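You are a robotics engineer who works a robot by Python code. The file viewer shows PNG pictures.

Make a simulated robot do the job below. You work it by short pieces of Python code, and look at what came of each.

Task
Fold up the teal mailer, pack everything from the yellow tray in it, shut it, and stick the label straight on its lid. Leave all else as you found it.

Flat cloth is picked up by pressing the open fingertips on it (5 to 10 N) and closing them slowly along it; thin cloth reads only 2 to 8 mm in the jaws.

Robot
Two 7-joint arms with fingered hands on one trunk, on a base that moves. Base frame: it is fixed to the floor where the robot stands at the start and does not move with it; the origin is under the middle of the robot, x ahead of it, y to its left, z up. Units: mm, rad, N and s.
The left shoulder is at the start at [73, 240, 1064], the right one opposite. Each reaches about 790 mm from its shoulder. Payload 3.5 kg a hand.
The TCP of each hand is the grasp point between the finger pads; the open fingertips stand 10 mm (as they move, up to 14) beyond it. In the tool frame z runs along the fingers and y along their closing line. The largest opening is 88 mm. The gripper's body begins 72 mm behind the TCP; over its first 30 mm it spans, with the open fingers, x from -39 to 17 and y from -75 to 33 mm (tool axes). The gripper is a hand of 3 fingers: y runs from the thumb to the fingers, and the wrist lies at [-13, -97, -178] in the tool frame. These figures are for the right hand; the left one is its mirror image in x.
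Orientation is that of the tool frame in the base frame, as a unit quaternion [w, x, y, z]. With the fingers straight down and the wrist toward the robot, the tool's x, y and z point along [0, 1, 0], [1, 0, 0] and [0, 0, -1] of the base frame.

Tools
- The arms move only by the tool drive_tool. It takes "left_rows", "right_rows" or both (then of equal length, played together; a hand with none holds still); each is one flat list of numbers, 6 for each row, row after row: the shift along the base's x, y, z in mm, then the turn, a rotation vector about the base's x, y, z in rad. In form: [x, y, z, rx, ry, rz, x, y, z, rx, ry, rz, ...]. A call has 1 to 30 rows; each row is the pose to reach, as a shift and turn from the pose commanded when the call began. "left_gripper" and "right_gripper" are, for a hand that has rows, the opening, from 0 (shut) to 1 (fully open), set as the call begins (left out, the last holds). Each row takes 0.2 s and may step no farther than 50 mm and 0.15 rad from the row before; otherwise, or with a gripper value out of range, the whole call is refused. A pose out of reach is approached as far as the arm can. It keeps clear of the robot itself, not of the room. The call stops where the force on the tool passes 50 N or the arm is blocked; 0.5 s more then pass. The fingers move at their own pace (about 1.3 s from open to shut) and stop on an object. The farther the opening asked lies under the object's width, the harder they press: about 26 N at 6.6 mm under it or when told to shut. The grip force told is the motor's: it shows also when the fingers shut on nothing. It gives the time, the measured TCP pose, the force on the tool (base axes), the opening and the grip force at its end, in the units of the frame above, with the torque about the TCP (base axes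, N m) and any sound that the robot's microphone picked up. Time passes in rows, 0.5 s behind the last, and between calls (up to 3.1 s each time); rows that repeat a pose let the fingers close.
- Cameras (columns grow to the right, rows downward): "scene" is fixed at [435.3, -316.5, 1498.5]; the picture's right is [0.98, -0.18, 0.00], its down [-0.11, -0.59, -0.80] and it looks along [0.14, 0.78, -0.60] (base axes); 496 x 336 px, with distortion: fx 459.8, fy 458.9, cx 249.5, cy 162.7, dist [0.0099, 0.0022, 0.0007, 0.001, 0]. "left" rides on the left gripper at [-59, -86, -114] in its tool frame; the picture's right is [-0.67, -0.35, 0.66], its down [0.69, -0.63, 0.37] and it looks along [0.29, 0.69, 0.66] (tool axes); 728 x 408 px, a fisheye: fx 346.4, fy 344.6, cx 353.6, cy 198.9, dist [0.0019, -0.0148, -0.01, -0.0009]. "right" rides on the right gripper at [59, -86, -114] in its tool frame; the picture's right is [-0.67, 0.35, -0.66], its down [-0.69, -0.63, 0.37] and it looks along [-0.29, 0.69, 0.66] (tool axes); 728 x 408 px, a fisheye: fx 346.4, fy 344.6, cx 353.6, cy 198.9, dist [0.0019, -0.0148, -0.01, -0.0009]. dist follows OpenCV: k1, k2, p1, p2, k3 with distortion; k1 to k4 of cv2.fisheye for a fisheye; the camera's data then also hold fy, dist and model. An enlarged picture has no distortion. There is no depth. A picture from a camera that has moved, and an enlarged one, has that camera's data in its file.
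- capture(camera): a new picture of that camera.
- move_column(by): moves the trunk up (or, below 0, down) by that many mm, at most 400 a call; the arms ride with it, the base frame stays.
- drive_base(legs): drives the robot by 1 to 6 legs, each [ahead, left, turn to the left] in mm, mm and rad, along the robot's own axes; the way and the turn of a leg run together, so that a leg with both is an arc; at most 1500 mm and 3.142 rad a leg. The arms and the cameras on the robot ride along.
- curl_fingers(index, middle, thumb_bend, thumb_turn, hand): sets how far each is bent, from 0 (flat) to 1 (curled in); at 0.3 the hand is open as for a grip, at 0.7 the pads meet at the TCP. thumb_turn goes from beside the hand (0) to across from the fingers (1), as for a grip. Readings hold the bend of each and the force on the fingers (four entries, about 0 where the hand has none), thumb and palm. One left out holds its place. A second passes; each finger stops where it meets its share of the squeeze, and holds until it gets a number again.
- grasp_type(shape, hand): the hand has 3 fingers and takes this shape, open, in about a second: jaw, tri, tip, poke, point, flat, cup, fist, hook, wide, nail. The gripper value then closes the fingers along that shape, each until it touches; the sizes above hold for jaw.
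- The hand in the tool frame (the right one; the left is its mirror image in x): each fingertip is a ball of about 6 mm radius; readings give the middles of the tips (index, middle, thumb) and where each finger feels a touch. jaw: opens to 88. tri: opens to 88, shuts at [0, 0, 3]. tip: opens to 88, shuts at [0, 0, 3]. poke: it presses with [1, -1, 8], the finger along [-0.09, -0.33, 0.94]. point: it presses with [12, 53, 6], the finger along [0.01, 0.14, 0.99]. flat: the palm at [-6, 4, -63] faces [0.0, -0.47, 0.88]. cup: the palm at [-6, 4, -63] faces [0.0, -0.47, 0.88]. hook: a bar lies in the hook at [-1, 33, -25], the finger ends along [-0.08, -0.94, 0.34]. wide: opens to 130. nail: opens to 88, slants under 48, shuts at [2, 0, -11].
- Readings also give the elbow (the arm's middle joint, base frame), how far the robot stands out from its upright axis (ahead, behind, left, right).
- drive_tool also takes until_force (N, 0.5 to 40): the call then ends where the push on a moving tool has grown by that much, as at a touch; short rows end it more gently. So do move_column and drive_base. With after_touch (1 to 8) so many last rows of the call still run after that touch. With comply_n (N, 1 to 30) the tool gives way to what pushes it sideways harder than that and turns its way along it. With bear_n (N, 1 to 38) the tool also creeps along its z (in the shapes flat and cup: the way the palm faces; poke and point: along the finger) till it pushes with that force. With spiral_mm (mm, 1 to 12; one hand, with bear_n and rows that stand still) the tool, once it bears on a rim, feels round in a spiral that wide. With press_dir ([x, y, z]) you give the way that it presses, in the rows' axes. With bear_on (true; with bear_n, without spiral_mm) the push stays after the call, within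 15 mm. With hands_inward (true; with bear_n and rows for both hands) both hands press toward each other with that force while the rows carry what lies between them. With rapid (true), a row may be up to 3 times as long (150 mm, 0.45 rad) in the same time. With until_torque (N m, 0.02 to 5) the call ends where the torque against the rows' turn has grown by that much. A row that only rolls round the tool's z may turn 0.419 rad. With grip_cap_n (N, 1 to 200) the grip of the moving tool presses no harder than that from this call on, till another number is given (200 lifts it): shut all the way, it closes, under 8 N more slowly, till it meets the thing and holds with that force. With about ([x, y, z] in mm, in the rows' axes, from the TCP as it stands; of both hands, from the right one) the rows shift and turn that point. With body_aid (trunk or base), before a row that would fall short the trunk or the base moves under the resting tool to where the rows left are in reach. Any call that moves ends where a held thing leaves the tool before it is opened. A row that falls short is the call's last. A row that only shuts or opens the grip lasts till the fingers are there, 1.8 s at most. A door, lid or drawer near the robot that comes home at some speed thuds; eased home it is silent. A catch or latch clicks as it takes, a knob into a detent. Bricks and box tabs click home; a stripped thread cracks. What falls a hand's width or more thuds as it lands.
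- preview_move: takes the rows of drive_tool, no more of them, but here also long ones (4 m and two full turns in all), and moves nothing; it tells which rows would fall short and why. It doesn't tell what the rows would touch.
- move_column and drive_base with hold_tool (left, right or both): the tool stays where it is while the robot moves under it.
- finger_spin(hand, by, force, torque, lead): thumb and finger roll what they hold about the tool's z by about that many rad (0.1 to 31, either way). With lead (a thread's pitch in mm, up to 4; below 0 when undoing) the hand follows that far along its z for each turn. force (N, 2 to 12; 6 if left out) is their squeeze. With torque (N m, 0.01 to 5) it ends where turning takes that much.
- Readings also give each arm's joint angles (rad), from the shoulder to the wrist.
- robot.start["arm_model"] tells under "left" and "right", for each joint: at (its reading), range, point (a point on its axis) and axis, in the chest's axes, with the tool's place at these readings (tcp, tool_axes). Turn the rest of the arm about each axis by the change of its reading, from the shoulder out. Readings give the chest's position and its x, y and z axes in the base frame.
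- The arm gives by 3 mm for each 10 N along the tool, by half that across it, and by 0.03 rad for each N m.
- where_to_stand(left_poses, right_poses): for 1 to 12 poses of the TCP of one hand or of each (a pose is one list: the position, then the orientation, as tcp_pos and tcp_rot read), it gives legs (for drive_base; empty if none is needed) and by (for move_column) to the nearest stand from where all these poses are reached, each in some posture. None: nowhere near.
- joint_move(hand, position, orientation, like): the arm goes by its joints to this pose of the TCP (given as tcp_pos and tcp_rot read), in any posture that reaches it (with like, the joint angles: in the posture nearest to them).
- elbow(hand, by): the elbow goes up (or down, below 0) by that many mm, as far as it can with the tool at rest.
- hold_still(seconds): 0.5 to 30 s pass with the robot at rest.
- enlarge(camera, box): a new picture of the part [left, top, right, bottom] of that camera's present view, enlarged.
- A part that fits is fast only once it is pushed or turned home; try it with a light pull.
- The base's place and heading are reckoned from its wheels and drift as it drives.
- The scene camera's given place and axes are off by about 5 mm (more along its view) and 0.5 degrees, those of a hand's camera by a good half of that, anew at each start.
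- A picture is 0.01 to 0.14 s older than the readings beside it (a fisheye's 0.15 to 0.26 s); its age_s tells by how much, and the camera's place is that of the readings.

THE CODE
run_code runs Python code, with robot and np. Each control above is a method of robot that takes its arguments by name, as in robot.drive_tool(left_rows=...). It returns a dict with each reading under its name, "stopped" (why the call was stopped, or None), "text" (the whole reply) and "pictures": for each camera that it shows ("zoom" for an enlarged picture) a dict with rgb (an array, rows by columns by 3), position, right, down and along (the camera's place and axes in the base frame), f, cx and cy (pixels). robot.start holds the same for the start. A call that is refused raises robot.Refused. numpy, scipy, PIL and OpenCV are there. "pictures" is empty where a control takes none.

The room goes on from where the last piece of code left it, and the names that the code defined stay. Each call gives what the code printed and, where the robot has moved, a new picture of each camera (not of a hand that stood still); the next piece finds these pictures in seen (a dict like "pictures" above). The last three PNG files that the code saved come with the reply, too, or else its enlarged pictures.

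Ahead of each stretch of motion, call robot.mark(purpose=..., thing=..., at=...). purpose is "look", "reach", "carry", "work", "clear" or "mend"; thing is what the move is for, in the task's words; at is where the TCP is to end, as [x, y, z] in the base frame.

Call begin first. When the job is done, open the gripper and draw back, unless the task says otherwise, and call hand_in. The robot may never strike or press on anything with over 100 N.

Request:
begin()

```text
The code runs in /workdir/runs/start0.
time_s: 0.0
left_tcp_pos: [184.4, 571.6, 1006.1]
left_tcp_rot: [0.0, 0.707, 0.707, -0.001]
left_wrist_force: [0.1, 0.2, 0.2]
left_ft_torque: [-0.04, 0.02, -0.03]
left_gripper_width: 87.9
left_gripper_force: 0.1
left_shape: jaw
left_bend: [0.3, 0.3, 0.3, 0.97]
left_finger forces: [0.1, 0.0, 0.0, 0.1, 0.0, 0.0]
left_fingertips: [[-4.9, 48.9, 1.7], [8.5, 49.9, 2.4], [0.7, -49.7, 0.9]]
left_joint angles: [-0.525, 0.918, 1.646, 2.004, -2.306, 2.339, 2.021]
left_elbow: [-73.4, 487.4, 966.7]
right_tcp_pos: [340.4, 37.5, 1048.7]
right_tcp_rot: [0.0, 0.706, 0.708, 0.0]
right_wrist_force: [-0.6, -0.4, 0.3]
right_ft_torque: [0.02, -0.04, -0.04]
right_gripper_width: 87.6
right_gripper_force: 0.1
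right_shape: jaw
right_bend: [0.3, 0.3, 0.3, 0.97]
right_finger forces: [0.0, 0.0, 0.0, 0.0, 0.0, 0.0]
right_fingertips: [[5.2, 49.2, 1.6], [-8.3, 50.2, 3.3], [0.2, -50.0, 0.9]]
right_joint angles: [2.45, 0.677, -1.307, 2.19, -2.14, 1.969, -1.735]
right_elbow: [337.0, -242.6, 1279.5]
trunk travel left (down, up): [-150.0, 305.0]
robot x, y, heading: [-5.4, -0.5, -0.0]
stands out: [414.0, 234.0, 639.0, 307.0]
chest position: [44.7, 3.1, 1067.5]
chest axes: [[0.9699, -0.0005, -0.2437], [0.0, 1.0, -0.0019], [0.2437, 0.0018, 0.9698]]
at 0 s; pictures: scene, right, left
```

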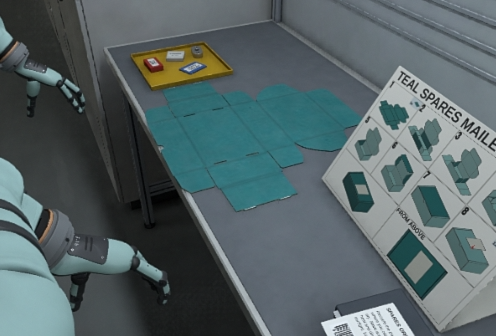

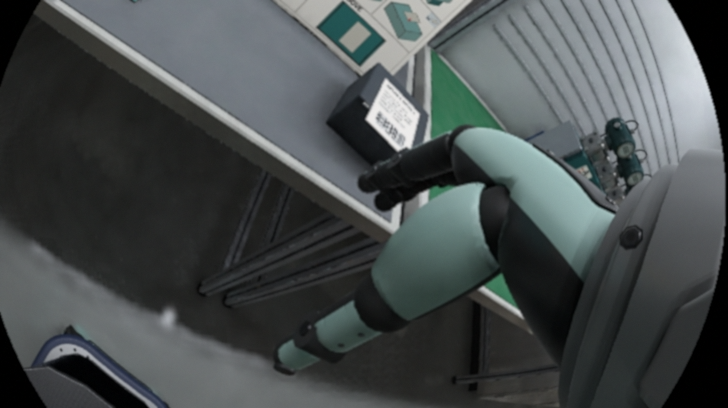

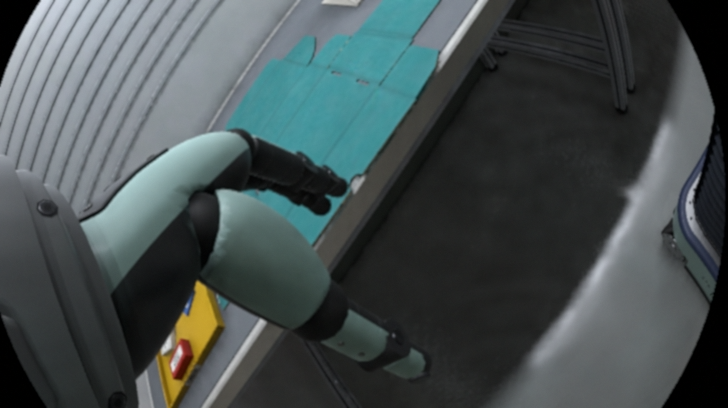

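```python
import numpy as np, cv2, json
from PIL import Image
print(robot.start.keys())
for k,v in robot.start.items():
    if k not in('pictures','text'): print(k, v)
for c,p in robot.start['pictures'].items():
    print(c,{k:(v if k!='rgb' else v.shape) for k,v in p.items()})
def save(p,name,scale=1):
    im=Image.fromarray(np.asarray(p['rgb']).astype(np.uint8))
    if scale!=1: im=im.resize((int(im.width*scale),int(im.height*scale)),Image.LANCZOS)
    im.save(name)
r=robot.enlarge(camera='scene',box=[316,60,496,200]); save(r['pictures']['zoom'],'z1.png')
print({k:(v if k!='rgb' else v.shape) for k,v in r['pictures']['zoom'].items()})
r=robot.enlarge(camera='scene',box=[316,170,496,310]); save(r['pictures']['zoom'],'z2.png')
r=robot.enlarge(camera='scene',box=[130,65,380,225]); save(r['pictures']['zoom'],'z3.png'); Z3=r['pictures']['zoom']
```

```text
dict_keys(['stopped', 'text', 'time_s', 'left_tcp_pos', 'left_tcp_rot', 'left_wrist_force', 'left_ft_torque', 'left_gripper_width', 'left_gripper_force', 'left_shape', 'left_bend', 'left_finger forces', 'left_fingertips', 'left_joint angles', 'left_elbow', 'right_tcp_pos', 'right_tcp_rot', 'right_wrist_force', 'right_ft_torque', 'right_gripper_width', 'right_gripper_force', 'right_shape', 'right_bend', 'right_finger forces', 'right_fingertips', 'right_joint angles', 'right_elbow', 'trunk travel left (down, up)', 'robot x, y, heading', 'stands out', 'chest position', 'chest axes', 'pictures', 'arm_model'])
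stopped None
time_s 0.0
left_tcp_pos [184.4, 571.6, 1006.1]
left_tcp_rot [0.0, 0.707, 0.707, -0.001]
left_wrist_force [0.1, 0.2, 0.2]
left_ft_torque [-0.04, 0.02, -0.03]
left_gripper_width 87.9
left_gripper_force 0.1
left_shape jaw
left_bend [0.3, 0.3, 0.3, 0.97]
left_finger forces [0.1, 0.0, 0.0, 0.1, 0.0, 0.0]
left_fingertips [[-4.9, 48.9, 1.7], [8.5, 49.9, 2.4], [0.7, -49.7, 0.9]]
left_joint angles [-0.525, 0.918, 1.646, 2.004, -2.306, 2.339, 2.021]
left_elbow [-73.4, 487.4, 966.7]
right_tcp_pos [340.4, 37.5, 1048.7]
right_tcp_rot [0.0, 0.706, 0.708, 0.0]
right_wrist_force [-0.6, -0.4, 0.3]
right_ft_torque [0.02, -0.04, -0.04]
right_gripper_width 87.6
right_gripper_force 0.1
right_shape jaw
right_bend [0.3, 0.3, 0.3, 0.97]
right_finger forces [0.0, 0.0, 0.0, 0.0, 0.0, 0.0]
right_fingertips [[5.2, 49.2, 1.6], [-8.3, 50.2, 3.3], [0.2, -50.0, 0.9]]
right_joint angles [2.45, 0.677, -1.307, 2.19, -2.14, 1.969, -1.735]
right_elbow [337.0, -242.6, 1279.5]
trunk travel left (down, up) [-150.0, 305.0]
robot x, y, heading [-5.4, -0.5, -0.0]
stands out [414.0, 234.0, 639.0, 307.0]
chest position [44.7, 3.1, 1067.5]
chest axes [[0.9699, -0.0005, -0.2437], [0.0, 1.0, -0.0019], [0.2437, 0.0018, 0.9698]]
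arm_model {'left': {'at': [-0.52465, 0.91822, 1.64602, 2.00381, -2.30506, 2.33787, 2.02161], 'range': [[-1.15192, 2.96706], [-0.40143, 2.56563], [-2.56563, 2.56563], [0.03491, 2.51327], [-2.86234, 2.86234], [-2.86234, 2.86234], [-3.00197, 3.00197]], 'point': [[37.6, 171.0, 1.1], [27.6, 237.6, 3.8], [-9.3, 306.5, -41.6], [-88.7, 485.1, -125.6], [-62.6, 534.5, -47.6], [9.9, 581.0, 126.7], [52.8, 581.1, 92.2]], 'axis': [[0.001, -0.9548, -0.2973], [0.8664, 0.1493, -0.4766], [0.4076, -0.7628, 0.502], [0.8856, 0.1962, -0.421], [-0.3731, -0.2392, -0.8964], [-0.8782, 0.3778, -0.2932], [-0.7795, -0.0019, 0.6264]], 'slides': [False, False, False, False, False, False, False], 'tcp': [147.5, 568.7, -21.9], 'tool_axes': [[-0.0003, 1.0, 0.0026], [0.9694, -0.0003, 0.2455], [0.2455, 0.0026, -0.9694]]}, 'right': {'at': [2.44992, 0.67736, -1.30673, 2.18952, -2.14047, 1.96838, -1.73538], 'range': [[-1.15192, 2.96706], [-0.40143, 2.56563], [-2.56563, 2.56563], [0.03491, 2.51327], [-2.86234, 2.86234], [-2.86234, 2.86234], [-3.00197, 3.00197]], 'point': [[37.7, -175.0, 0.5], [50.4, -232.0, 34.1], [103.8, -244.8, 105.8], [229.2, -246.2, 277.7], [214.0, -151.9, 268.6], [151.3, 20.4, 204.0], [194.2, 20.6, 169.5]], 'axis': [[-0.0001, -0.9559, 0.2938], [0.7715, -0.187, -0.6081], [0.5914, -0.1417, 0.7938], [-0.806, -0.0732, 0.5874], [-0.3225, 0.8864, -0.3322], [-0.1468, 0.1441, -0.9786], [0.7786, 0.0029, -0.6275]], 'slides': [False, False, False, False, False, False, False], 'tcp': [288.7, 33.7, 55.3], 'tool_axes': [[-0.0017, 1.0, 0.0025], [0.9697, 0.001, 0.2442], [0.2442, 0.0029, -0.9697]]}}
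scene {'position': array([ 435.3, -316.5, 1498.5]), 'right': array([ 0.9835, -0.1811,  0.    ]), 'down': array([-0.1096, -0.5949, -0.7963]), 'along': array([ 0.1442,  0.7831, -0.6049]), 'f': 459.8, 'cx': 249.5, 'cy': 162.7, 'fy': 458.9, 'dist': array([0.0099, 0.0022, 0.0007, 0.001 , 0.    ]), 'model': 'radial', 'age_s': 0.031, 'rgb': (336, 496, 3)}
right {'position': array([ 255. ,   96.9, 1164. ]), 'right': array([ 0.3488, -0.6688,  0.6567]), 'down': array([-0.6309, -0.6856, -0.3631]), 'along': array([ 0.693 , -0.2876, -0.6611]), 'f': 346.4, 'cx': 353.6, 'cy': 198.9, 'fy': 344.6, 'dist': array([ 0.0019, -0.0148, -0.01  , -0.0009]), 'model': 'fisheye', 'age_s': 0.185, 'rgb': (408, 728, 3)}
left {'position': array([  99.6,  514.9, 1119.6]), 'right': array([-0.3477, -0.671 , -0.6549]), 'down': array([-0.6295,  0.6846, -0.3674]), 'along': array([ 0.695 ,  0.2845, -0.6604]), 'f': 346.4, 'cx': 353.6, 'cy': 198.9, 'fy': 344.6, 'dist': array([ 0.0019, -0.0148, -0.01  , -0.0009]), 'model': 'fisheye', 'age_s': 0.22, 'rgb': (408, 728, 3)}
{'position': array([ 435.3, -316.5, 1498.5]), 'right': array([ 0.9835, -0.1811,  0.    ]), 'down': array([-0.1096, -0.5949, -0.7963]), 'along': array([ 0.1442,  0.7831, -0.6049]), 'f': 1084.8, 'cx': -119.9, 'cy': 242.5, 'age_s': 0.031, 'rgb': (331, 496, 3)}
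at 0 s; pictures: z1.png, z2.png, z3.png
```

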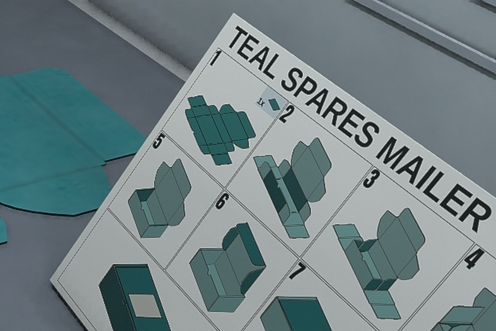

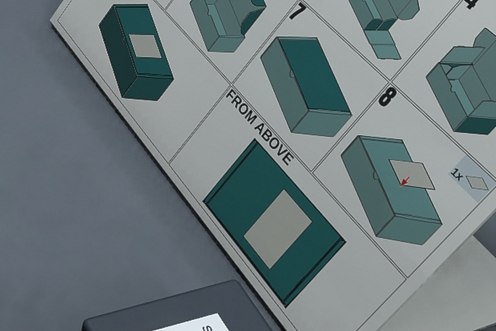

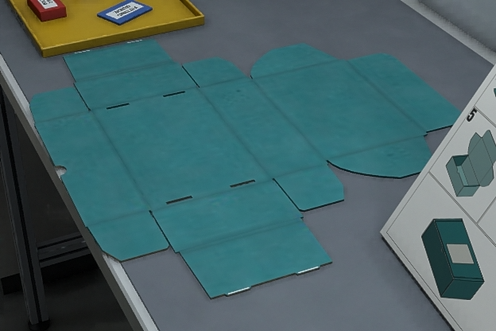

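```python
def mosaic(cam, box, S=5.0, tile=(92,62)):
    # returns undistorted pinhole picture with cam data
    l,t,r_,b=box
    tiles=[]
    for y in np.arange(t,b,tile[1]-6):
        for x in np.arange(l,r_,tile[0]-6):
            W,H=(496,336) if cam=='scene' else (728,408)
            x0=min(int(x),W-tile[0]); y0=min(int(y),H-tile[1])
            tiles.append(robot.enlarge(camera=cam,box=[x0,y0,x0+tile[0],y0+tile[1]])['pictures']['zoom'])
    return tiles
def render(tiles, base, box, S):
    l,t,r_,b=box
    W=int((r_-l)*S);H=int((b-t)*S)
    out=dict(position=base['position'],right=base['right'],down=base['down'],along=base['along'],f=base['f']*S,cx=(base['cx']-l)*S,cy=(base['cy']-t)*S)
    u,v=np.meshgrid(np.arange(W),np.arange(H))
    d=((u-out['cx'])/out['f'])[...,None]*out['right']+((v-out['cy'])/out['f'])[...,None]*out['down']+out['along']
    acc=np.zeros((H,W,3));wt=np.zeros((H,W))
    for p in tiles:
        z=d@p['along']; x=(d@p['right'])/z*p['f']+p['cx']; y=(d@p['down'])/z*p['f']+p['cy']
        h,w=p['rgb'].shape[:2]
        ww=np.clip(np.minimum(np.minimum(x,w-1-x),np.minimum(y,h-1-y)),0,20)
        im=cv2.remap(np.asarray(p['rgb']).astype(np.float32),x.astype(np.float32),y.astype(np.float32),cv2.INTER_LINEAR)
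        acc+=im*ww[...,None];wt+=ww
    out['rgb']=(acc/np.maximum(wt,1e-6)[...,None]).clip(0,255).astype(np.uint8)
    return out
SC=robot.start['pictures']['scene']
T0=mosaic('scene',[90,20,496,336])
print(len(T0), {k:(v if k!='rgb' else v.shape) for k,v in T0[0].items()})
MA=render(T0,SC,[125,30,375,220],5); save(MA,'ma.png')
MB=render(T0,SC,[310,55,496,336],4.5); save(MB,'mb.png')
```

```text
30 {'position': array([ 435.3, -316.5, 1498.5]), 'right': array([ 0.9835, -0.1811,  0.    ]), 'down': array([-0.1096, -0.5949, -0.7963]), 'along': array([ 0.1442,  0.7831, -0.6049]), 'f': 2448.8, 'cx': 852.4, 'cy': 761.1, 'age_s': 0.031, 'rgb': (331, 496, 3)}
at 0 s; pictures: ma.png, mb.png
```

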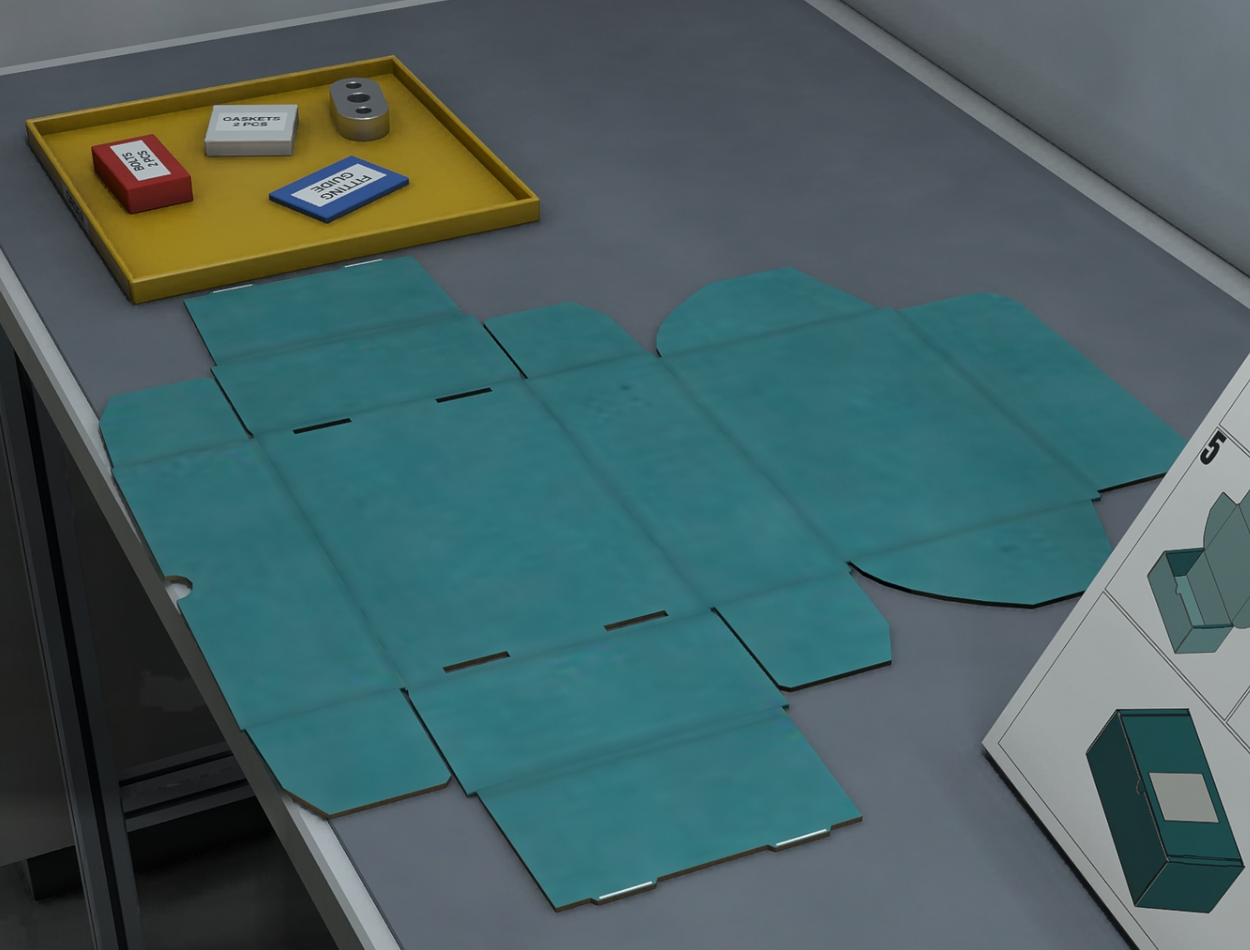

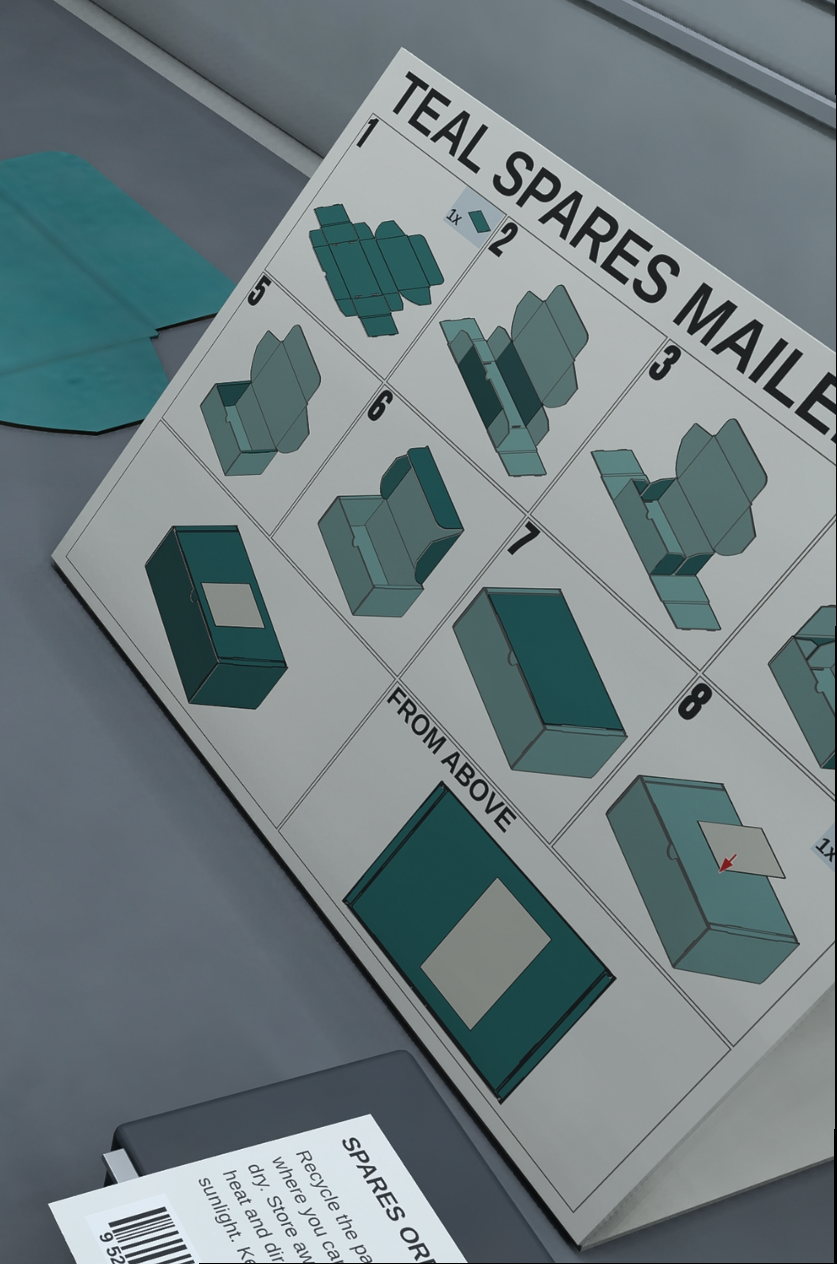

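```python
def zoom(cam,box,name=None,scale=1):
    p=robot.enlarge(camera=cam,box=box)['pictures']['zoom']
    if name: save(p,name,scale)
    return p
ZL=zoom('left',[200,0,470,200],'z1.png',1.5)
ZR=zoom('right',[290,0,470,180],'z2.png',1.5)
ZL2=zoom('left',[130,260,290,408],'z3.png',1.5)
for p in (ZL,ZR,ZL2): print({k:(v if k!='rgb' else v.shape) for k,v in p.items()})
```

```text
{'position': array([  99.6,  514.9, 1119.6]), 'right': array([-0.3477, -0.671 , -0.6549]), 'down': array([-0.6295,  0.6846, -0.3674]), 'along': array([ 0.695 ,  0.2845, -0.6604]), 'f': 770.1, 'cx': 421.0, 'cy': 636.5, 'age_s': 0.22, 'rgb': (728, 728, 3)}
{'position': array([ 255. ,   96.9, 1164. ]), 'right': array([ 0.3488, -0.6688,  0.6567]), 'down': array([-0.6309, -0.6856, -0.3631]), 'along': array([ 0.693 , -0.2876, -0.6611]), 'f': 1156.5, 'cx': 255.1, 'cy': 791.4, 'age_s': 0.185, 'rgb': (728, 728, 3)}
{'position': array([  99.6,  514.9, 1119.6]), 'right': array([-0.3477, -0.671 , -0.6549]), 'down': array([-0.6295,  0.6846, -0.3674]), 'along': array([ 0.695 ,  0.2845, -0.6604]), 'f': 1000.9, 'cx': 915.7, 'cy': -157.3, 'age_s': 0.22, 'rgb': (728, 728, 3)}
at 0 s; pictures: z1.png, z2.png, z3.png
```

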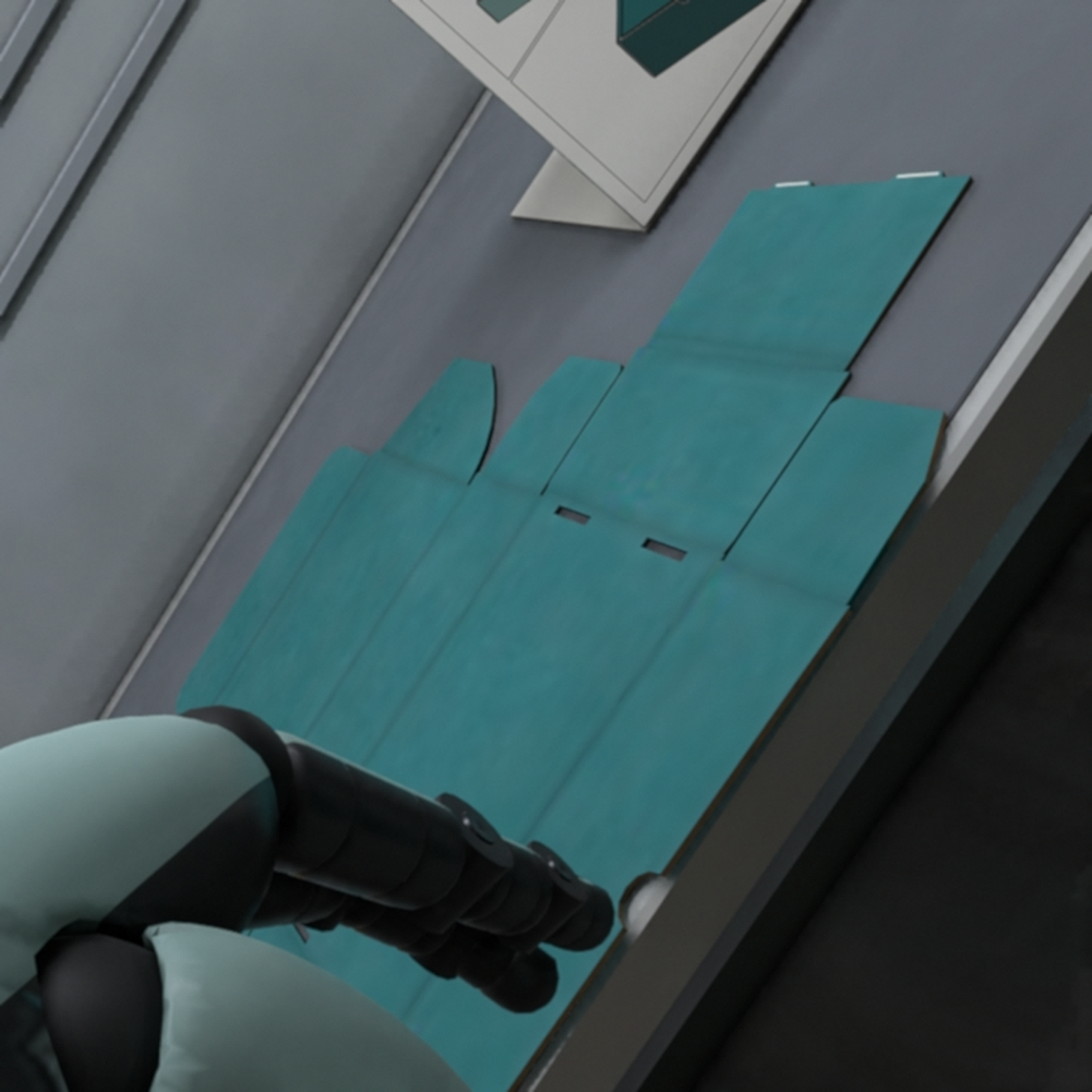

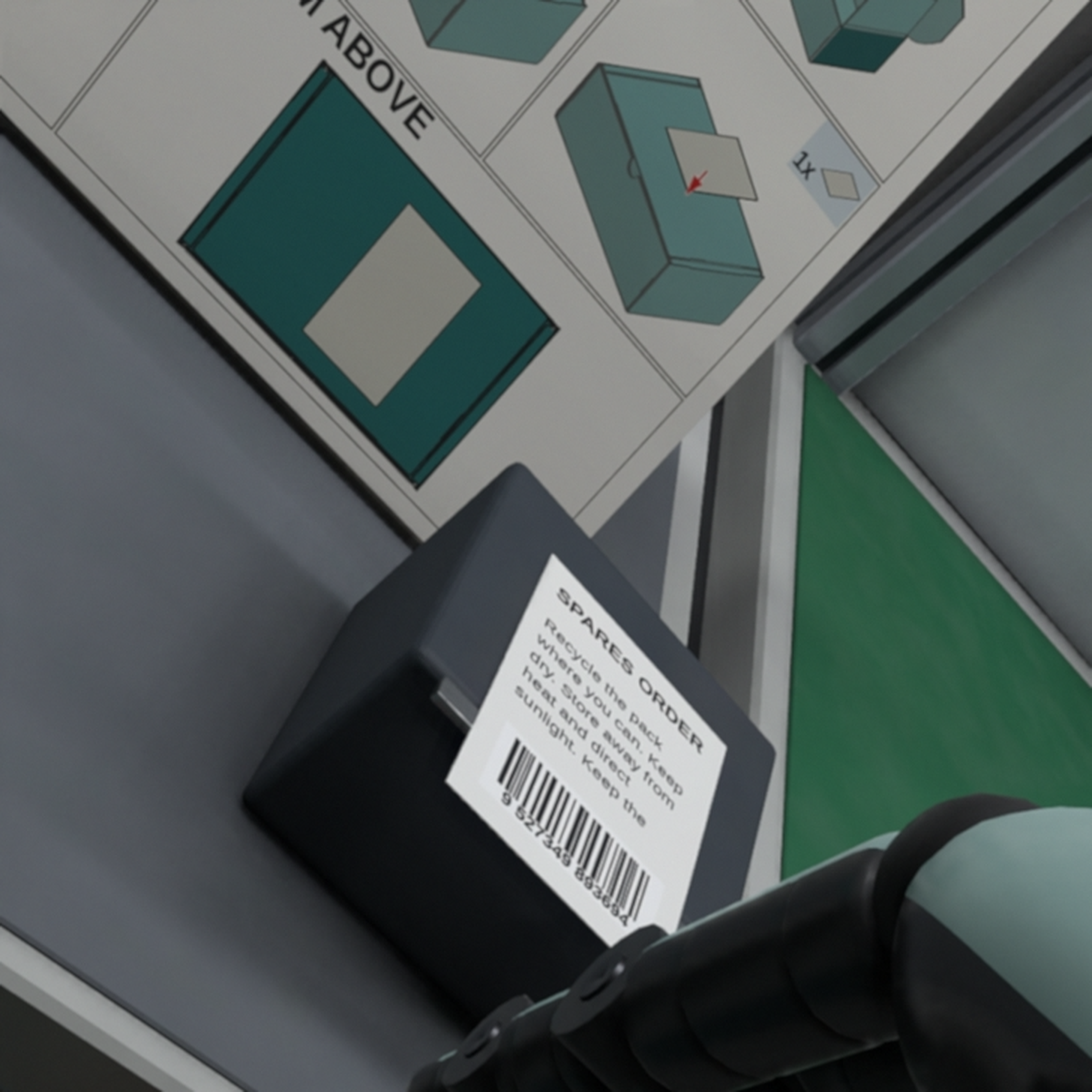

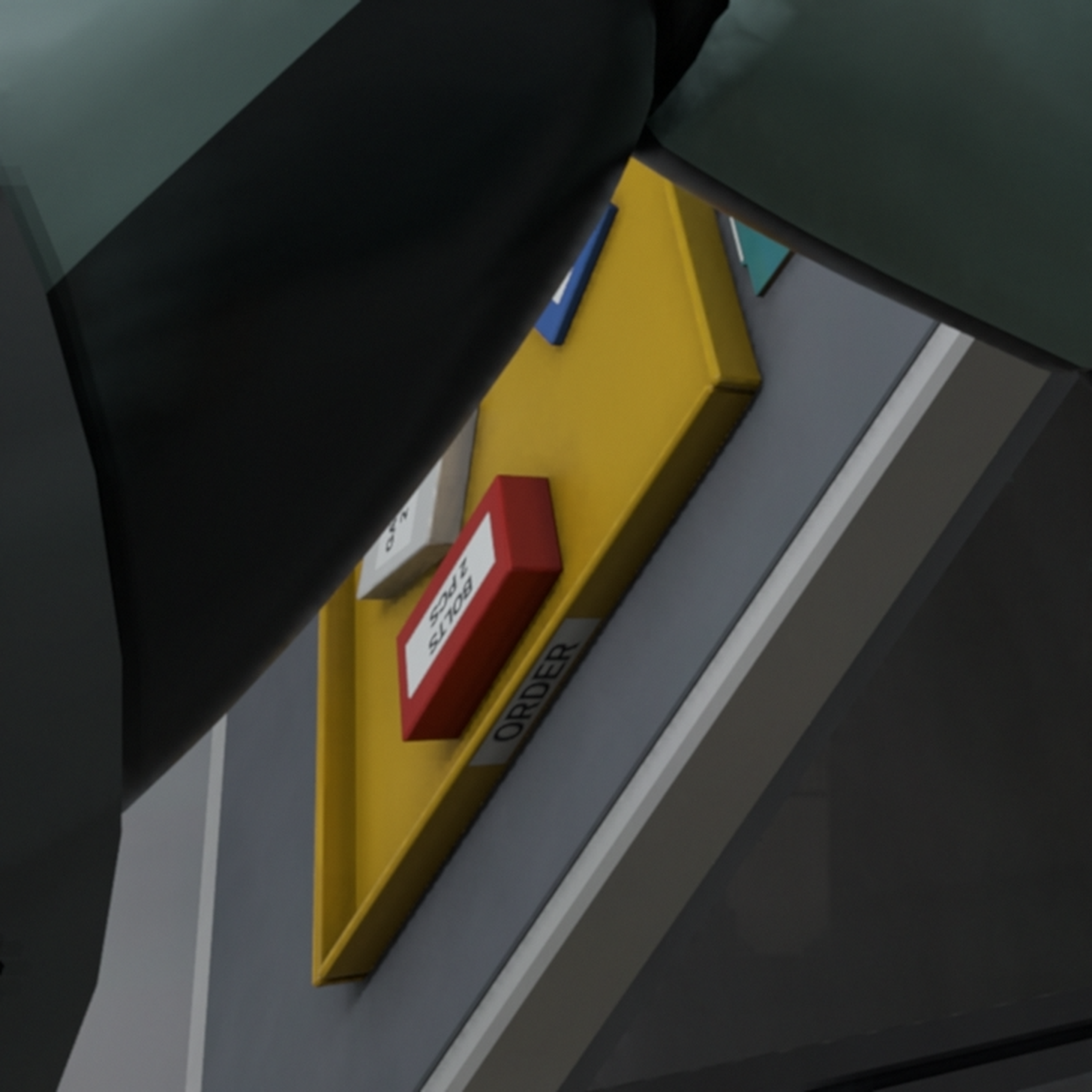

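```python
def ray(p,u,v):
    x=(u-p['cx'])/p['f']; y=(v-p['cy'])/p.get('fy',p['f'])
    if p.get('model')=='fisheye':
        q=cv2.fisheye.undistortPoints(np.array([[[x,y]]],float),np.eye(3),np.array(p['dist'],float)).ravel(); x,y=q
    elif p.get('model')=='radial':
        q=cv2.undistortPoints(np.array([[[x,y]]],float),np.eye(3),np.array(p['dist'],float)).ravel(); x,y=q
    d=x*p['right']+y*p['down']+p['along']; return np.array(p['position'],float), d/np.linalg.norm(d)
def tri(*obs):
    A=np.zeros((3,3));b=np.zeros(3);rs=[]
    for p,u,v in obs:
        o,d=ray(p,u,v);M=np.eye(3)-np.outer(d,d);A+=M;b+=M@o;rs.append((o,M))
    X=np.linalg.solve(A,b); return X.round(1),[round(float(np.linalg.norm(M@(X-o))),1) for o,M in rs]
def onz(p,u,v,z):
    o,d=ray(p,u,v); return (o+d*(z-o[2])/d[2]).round(1)
def onplane(p,u,v,P,n):
    o,d=ray(p,u,v); n=np.array(n,float); return (o+d*((np.array(P)-o)@n)/(d@n)).round(1)
def proj(p,X):
    X=np.asarray(X,float); D=X-p['position']; x=D@p['right'];y=D@p['down'];z=D@p['along']
    if p.get('model')=='fisheye':
        r=np.hypot(x,y); th=np.arctan2(r,z); k=p['dist']; td=th*(1+k[0]*th**2+k[1]*th**4+k[2]*th**6+k[3]*th**8)
        s=td/np.maximum(r,1e-9); return np.stack([x*s*p['f']+p['cx'],y*s*p['fy']+p['cy']],-1)
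    x=x/z;y=y/z
    if p.get('model')=='radial':
        k=p['dist'];r2=x*x+y*y;s=1+k[0]*r2+k[1]*r2*r2
        x,y=x*s+2*k[2]*x*y+k[3]*(r2+2*x*x), y*s+k[2]*(r2+2*y*y)+2*k[3]*x*y
    return np.stack([x*p['f']+p['cx'],y*p.get('fy',p['f'])+p['cy']],-1)
for a,b in [((556,908),(970,177)),((862,818),(752,191)),((329,815),(944,412)),((404,689),(724,560)),((713,608),(543,493)),((983,743),(645,230)),((850,563),(472,483)),((240,729),(850,606))]:
    print(tri((MA,*a),(ZL,b[0]/1.5,b[1]/1.5)))
print('tray',tri((MA,130,282),(ZL2,718/1.5,385/1.5)), tri((MA,26,121),(ZL2,313/1.5,985/1.5)), tri((MA,184,299),(ZL2,759/1.5,295/1.5)))
print('label',tri((MB,371,1114),(ZR,553/1.5,553/1.5)), tri((MB,48,1204),(ZR,446/1.5,780/1.5)))
print('board',tri((MB,501,1102),(ZR,416/1.5,489/1.5)), tri((MB,344,901),(ZR,179/1.5,242/1.5)),tri((MB,614,978),(ZR,559/1.5,328/1.5)),tri((MB,443,781),(ZR,324/1.5,60/1.5)))
```

```text
(array([532.3, 355.3, 861. ]), [1.2, 1.2])
(array([668.5, 387.7, 860.7]), [1.9, 1.9])
(array([447.1, 429.3, 860.6]), [1.2, 1.2])
(array([487.8, 512.6, 859.4]), [1.8, 1.8])
(array([638.9, 548.2, 860.5]), [2.4, 2.4])
(array([733.1, 424.6, 862.5]), [2.0, 2.0])
(array([712.7, 573.6, 859.9]), [2.4, 2.4])
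(array([413.2, 495.3, 860.3]), [1.5, 1.5])
tray (array([371.4, 912.6, 871.7]), [4.0, 4.0]) (array([ 306.6, 1146.1,  875.7]), [5.3, 5.3]) (array([400.9, 906.7, 860.2]), [3.4, 3.4])
label (array([711.5,  46. , 940.7]), [2.8, 2.8]) (array([600.8,  34. , 938.5]), [2.2, 2.2])
board (array([788.7,  81.2, 880.5]), [2.8, 2.8]) (array([772.9, 180.2, 880.1]), [3.4, 3.4]) (array([819. ,  85.9, 936.7]), [3.4, 3.4]) (array([804.3, 185.4, 935.9]), [3.6, 3.6])
at 0 s; pictures: none, as the robot has not moved
```

```python
from PIL import ImageDraw
def planeview(p,O,ex,ey,ur,vr,s=2.0,grid=50,name=None):
    # picture: columns along ex, rows along -ey
    us=np.arange(ur[0],ur[1],1/s); vs=np.arange(vr[1],vr[0],-1/s)
    U,V=np.meshgrid(us,vs)
    X=np.array(O,float)+U[...,None]*np.array(ex,float)+V[...,None]*np.array(ey,float)
    q=proj(p,X).astype(np.float32)
    im=Image.fromarray(cv2.remap(np.asarray(p['rgb']).astype(np.uint8),q[...,0],q[...,1],cv2.INTER_CUBIC))
    d=ImageDraw.Draw(im)
    if grid:
        for u in np.arange(np.ceil(ur[0]/grid)*grid,ur[1],grid):
            d.text(((u-ur[0])*s+2,2),'%d'%u,fill=(255,255,0))
            for v in np.arange(np.ceil(vr[0]/grid)*grid,vr[1],grid):
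                x=(u-ur[0])*s;y=(vr[1]-v)*s
                d.line([x-3,y,x+3,y],fill=(255,60,60));d.line([x,y-3,x,y+3],fill=(255,60,60))
        for v in np.arange(np.ceil(vr[0]/grid)*grid,vr[1],grid):
            d.text((2,(vr[1]-v)*s-10),'%d'%v,fill=(255,255,0))
    if name: im.save(name)
    return im
MF=render(T0,SC,[90,20,496,336],5)
planeview(MF,[0,0,860],[1,0,0],[0,1,0],(200,1050),(-50,1300),1.0,100,'top.png')
# board plane
A=np.array([772.9,180.2,880.1]);B=np.array([788.7,81.2,880.5]);C=np.array([804.3,185.4,935.9])
ex=(B-A)/np.linalg.norm(B-A); ey=(C-A); ey-=ex*(ey@ex); ey/=np.linalg.norm(ey)
planeview(MF,A,ex,ey,(-270,170),(-30,340),3.2,0,'board.png')
```

```text
at 0 s; pictures: top.png, board.png
```

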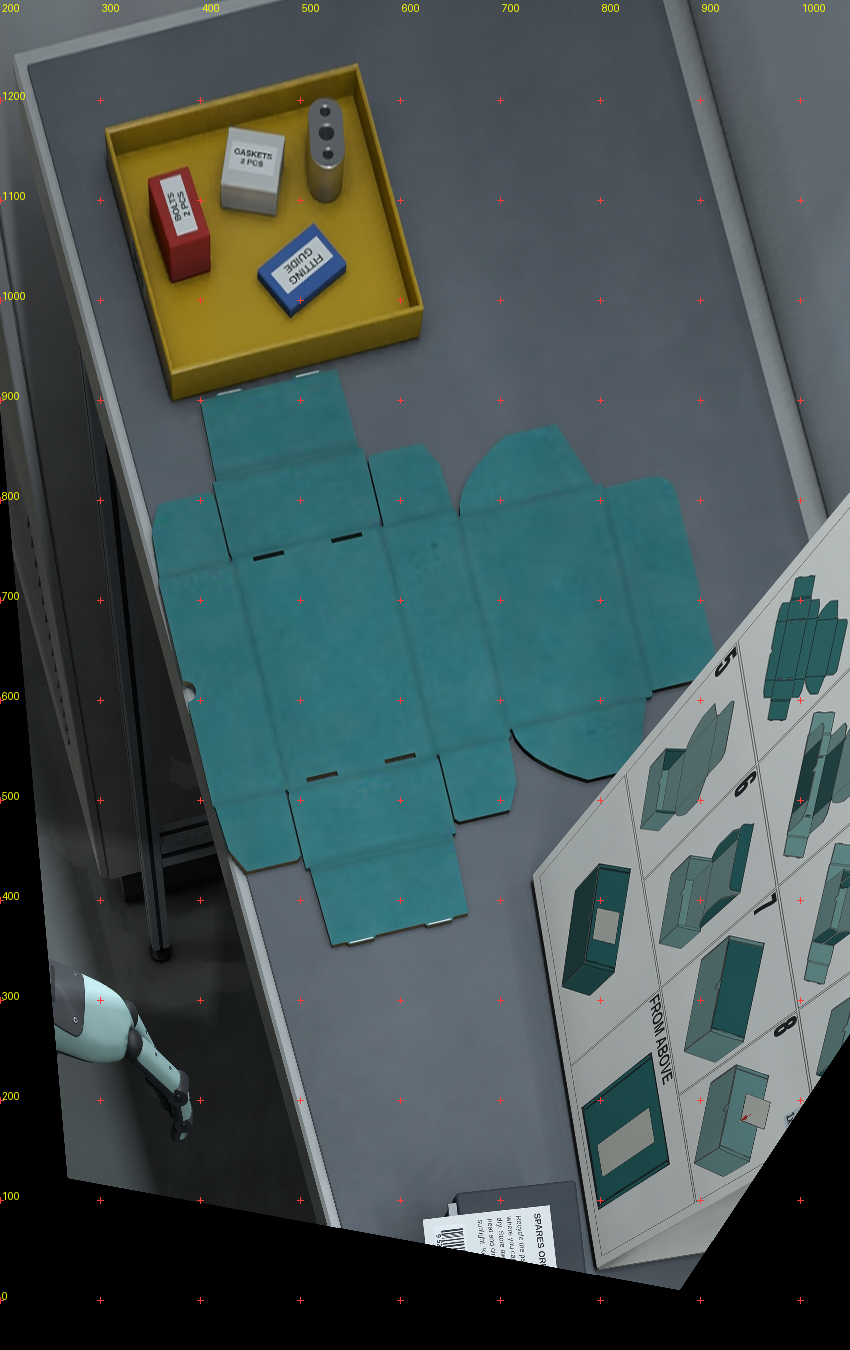

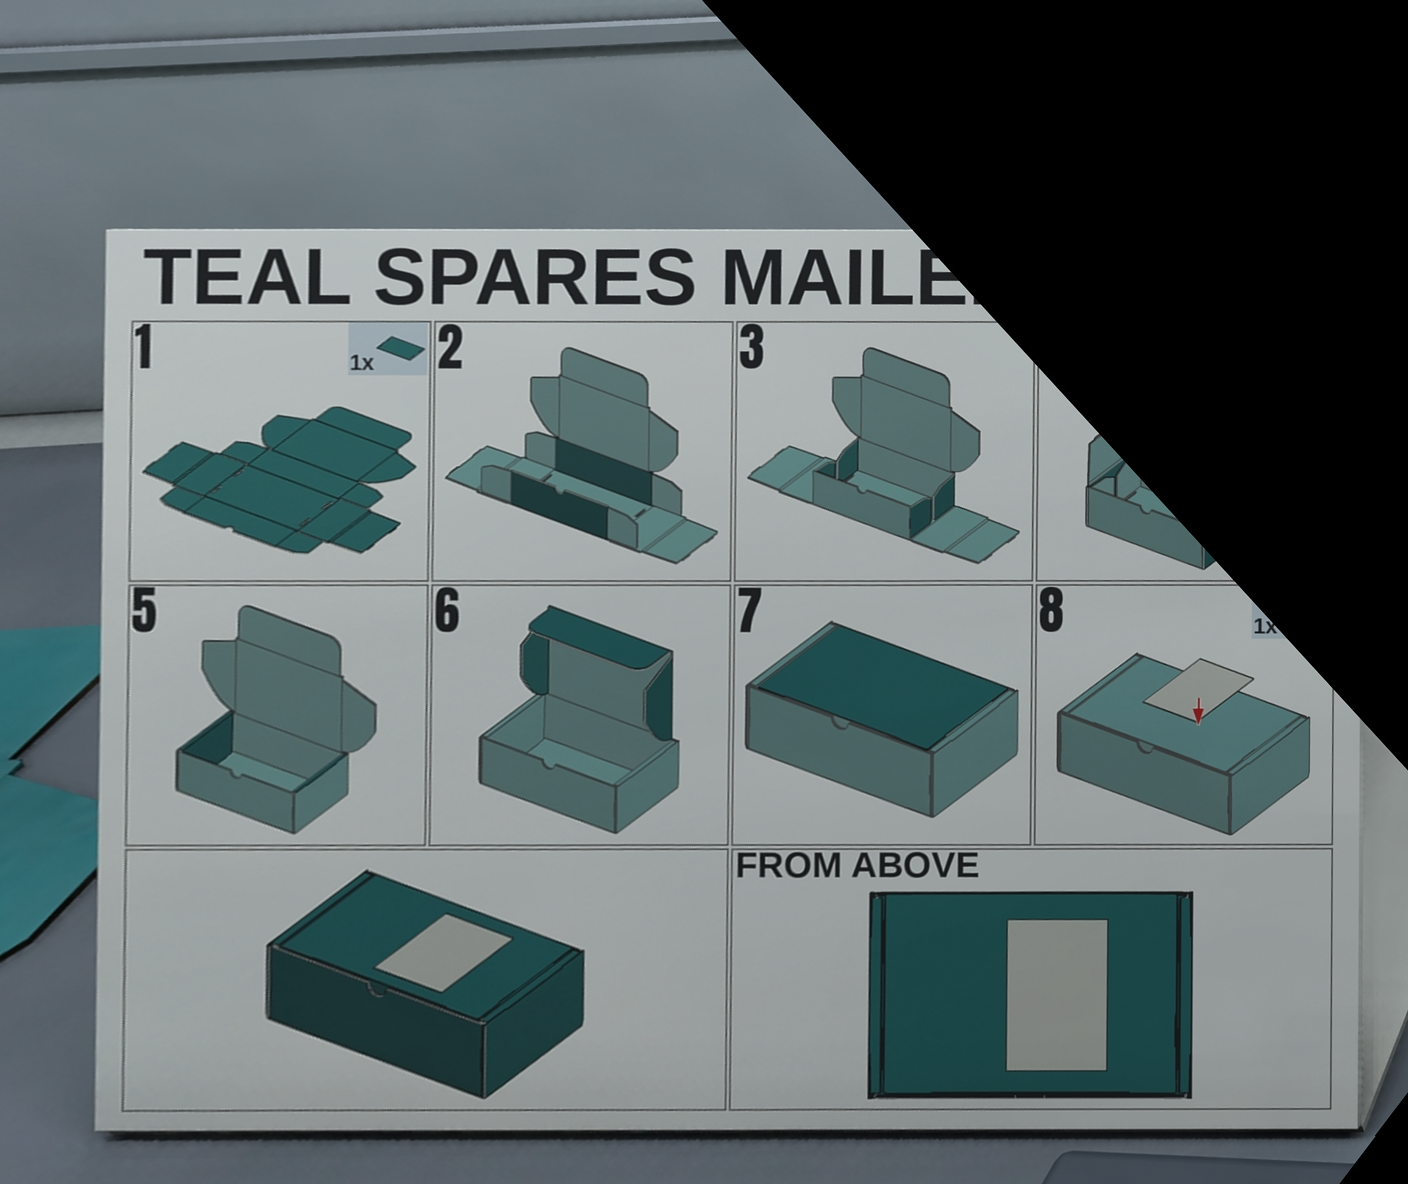

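```python
c=[onz(MA,*q,860) for q in [(404,689),(713,608),(526,378),(252,435)]]
print(c)
c=np.array(c); O0=c.mean(0); 
d1=(c[1]-c[0])+(c[2]-c[3]); d2=(c[3]-c[0])+(c[2]-c[1])
print(O0,np.degrees(np.arctan2(d1[1],d1[0])),np.degrees(np.arctan2(-d2[0],d2[1])),np.linalg.norm(d1)/2,np.linalg.norm(d2)/2)
th0=np.radians(13.5)
eu=np.array([np.cos(th0),np.sin(th0),0]);ev=np.array([-np.sin(th0),np.cos(th0),0])
planeview(MF,O0,-ev,eu,(-320,320),(-190,410),2.3,20,'top.png')
zoom('right',[335,140,435,240],'z1.png')
zoom('right',[255,300,355,400],'z2.png')
```

```text
[array([486.8, 509.2, 860. ]), array([637.6, 545.1, 860. ]), array([582.3, 774.4, 860. ]), array([431.2, 741.8, 860. ])]
[534.475 642.625 860.   ] 12.78375728950892 13.500893837035044 154.78683729568223 237.51337857055546
at 0 s; pictures: top.png, z1.png, z2.png
```

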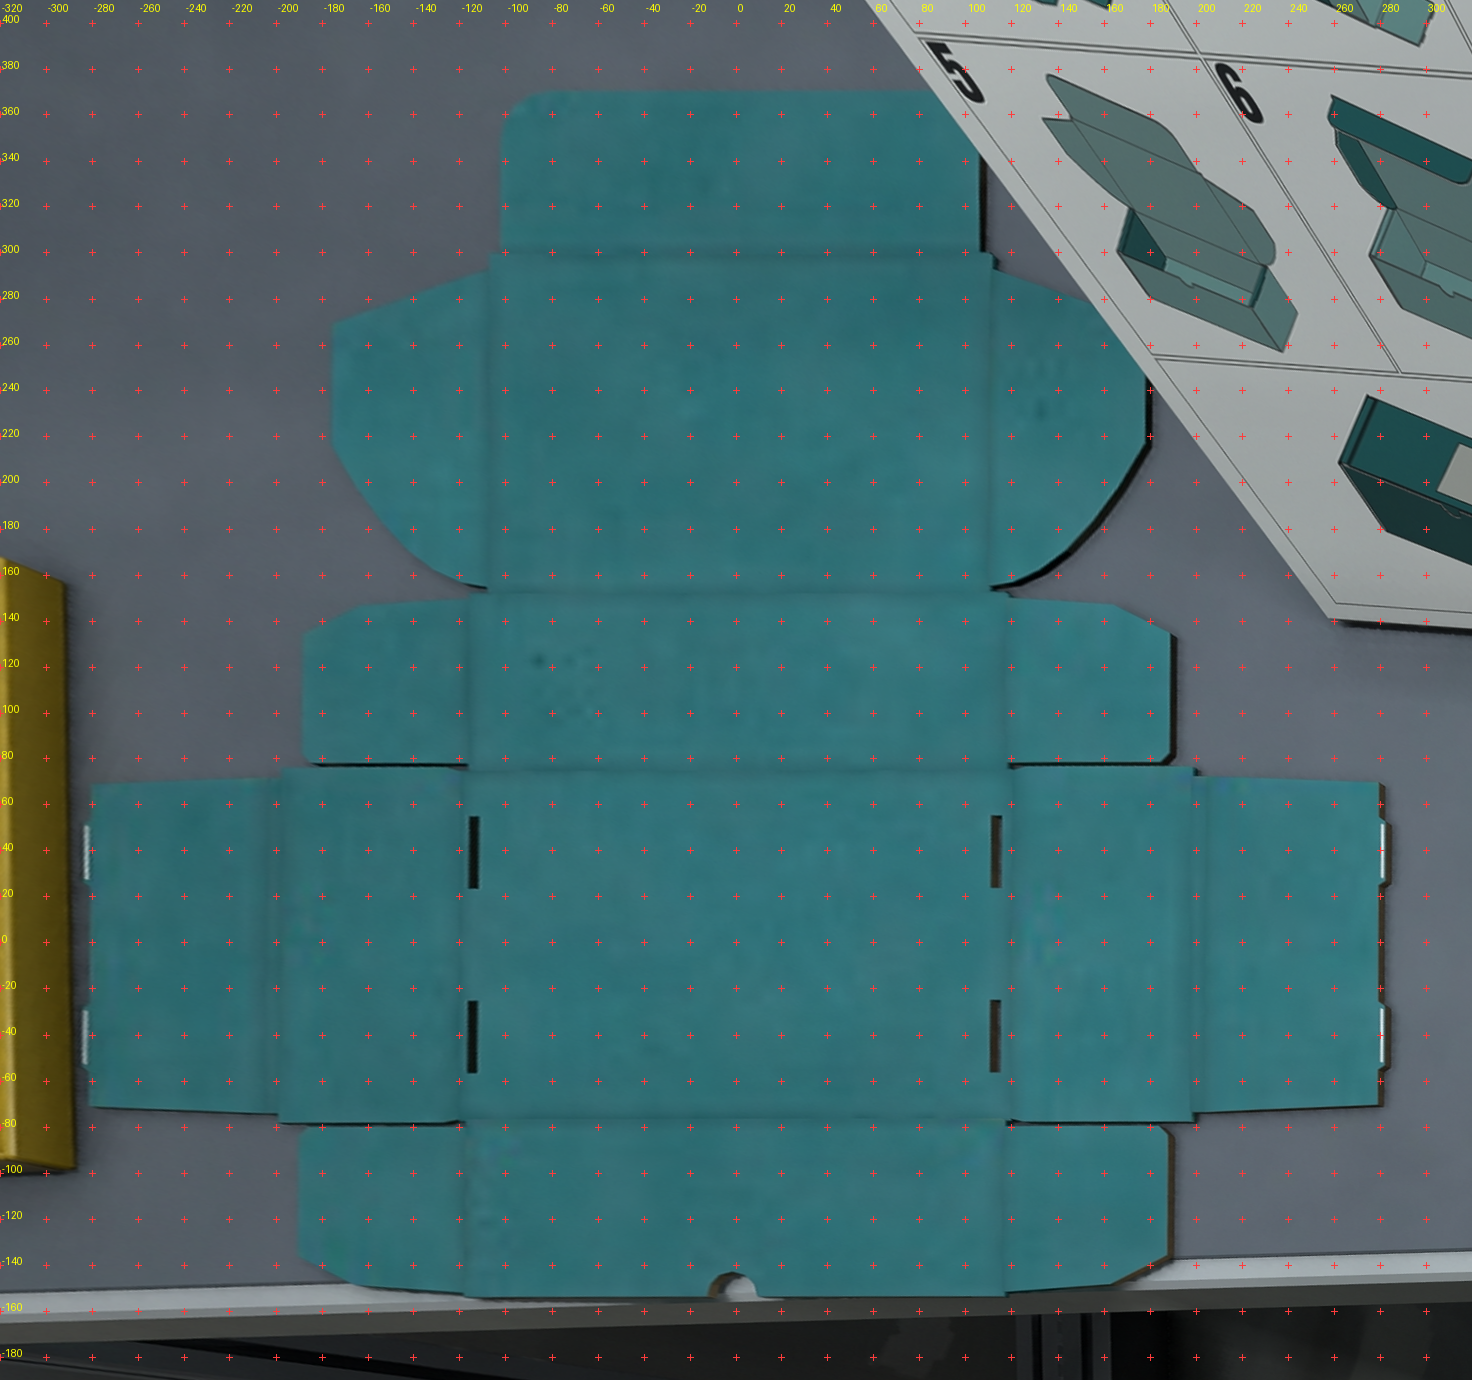

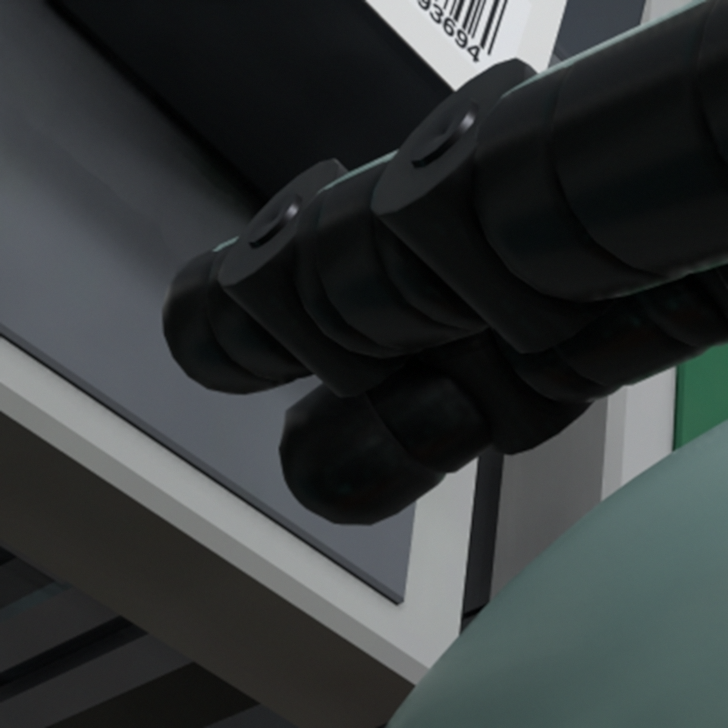

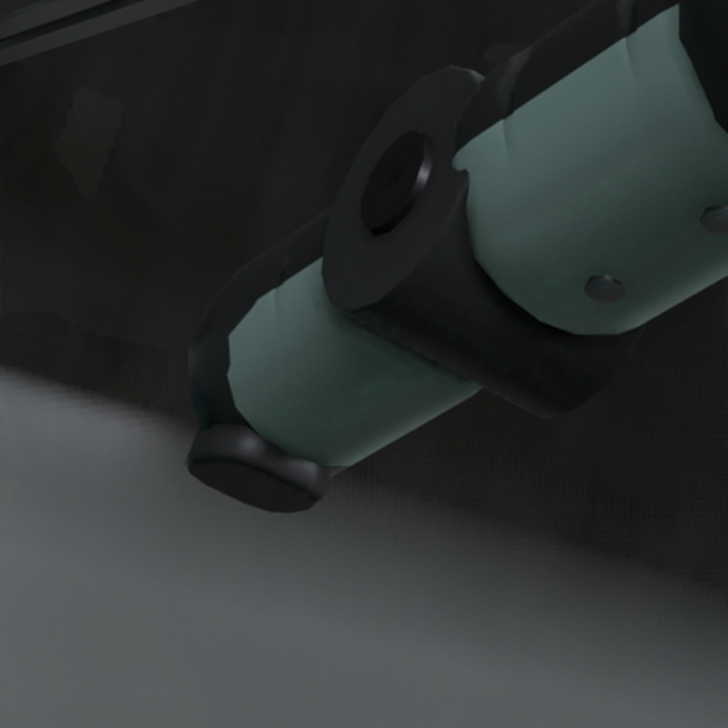

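```python
T1=mosaic('scene',[0,30,100,130])
MH=render(T1,SC,[0,30,100,130],7); 
MH2=render(T0+mosaic('scene',[0,200,100,336]),SC,[40,215,190,330],7)
from scipy.spatial.transform import Rotation as Rot, Slerp
def q2R(q): return Rot.from_quat([q[1],q[2],q[3],q[0]]).as_matrix()
def R2q(R):
    q=Rot.from_matrix(R).as_quat(); return [float(q[3]),float(q[0]),float(q[1]),float(q[2])]
def tips(r,h):
    R=q2R(r[h+'_tcp_rot']); return np.array(r[h+'_tcp_pos'])+np.array(r[h+'_fingertips'])@R.T
def mark_pts(p,pts,name=None,col=(255,0,0),rad=3,im=None):
    if im is None: im=Image.fromarray(np.asarray(p['rgb']).astype(np.uint8))
    d=ImageDraw.Draw(im)
    for q in proj(p,np.array(pts)):
        d.ellipse([q[0]-rad,q[1]-rad,q[0]+rad,q[1]+rad],outline=col)
    if name: im.save(name)
    return im
s=robot.start
mark_pts(MH,list(tips(s,'left'))+[s['left_tcp_pos']],'z1.png')
mark_pts(MH2,list(tips(s,'right'))+[s['right_tcp_pos']],'z2.png')
# floor view
L0=s['pictures']['left'];R0=s['pictures']['right']
a=planeview(L0,[0,0,0],[1,0,0],[0,1,0],(-400,1200),(-500,1400),0.45,200)
b=planeview(R0,[0,0,0],[1,0,0],[0,1,0],(-400,1200),(-500,1400),0.45,200)
im=Image.new('RGB',(a.width*2,a.height));im.paste(a,(0,0));im.paste(b,(a.width,0));im.save('z3.png')
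```

```text
at 0 s; pictures: z1.png, z2.png, z3.png
```

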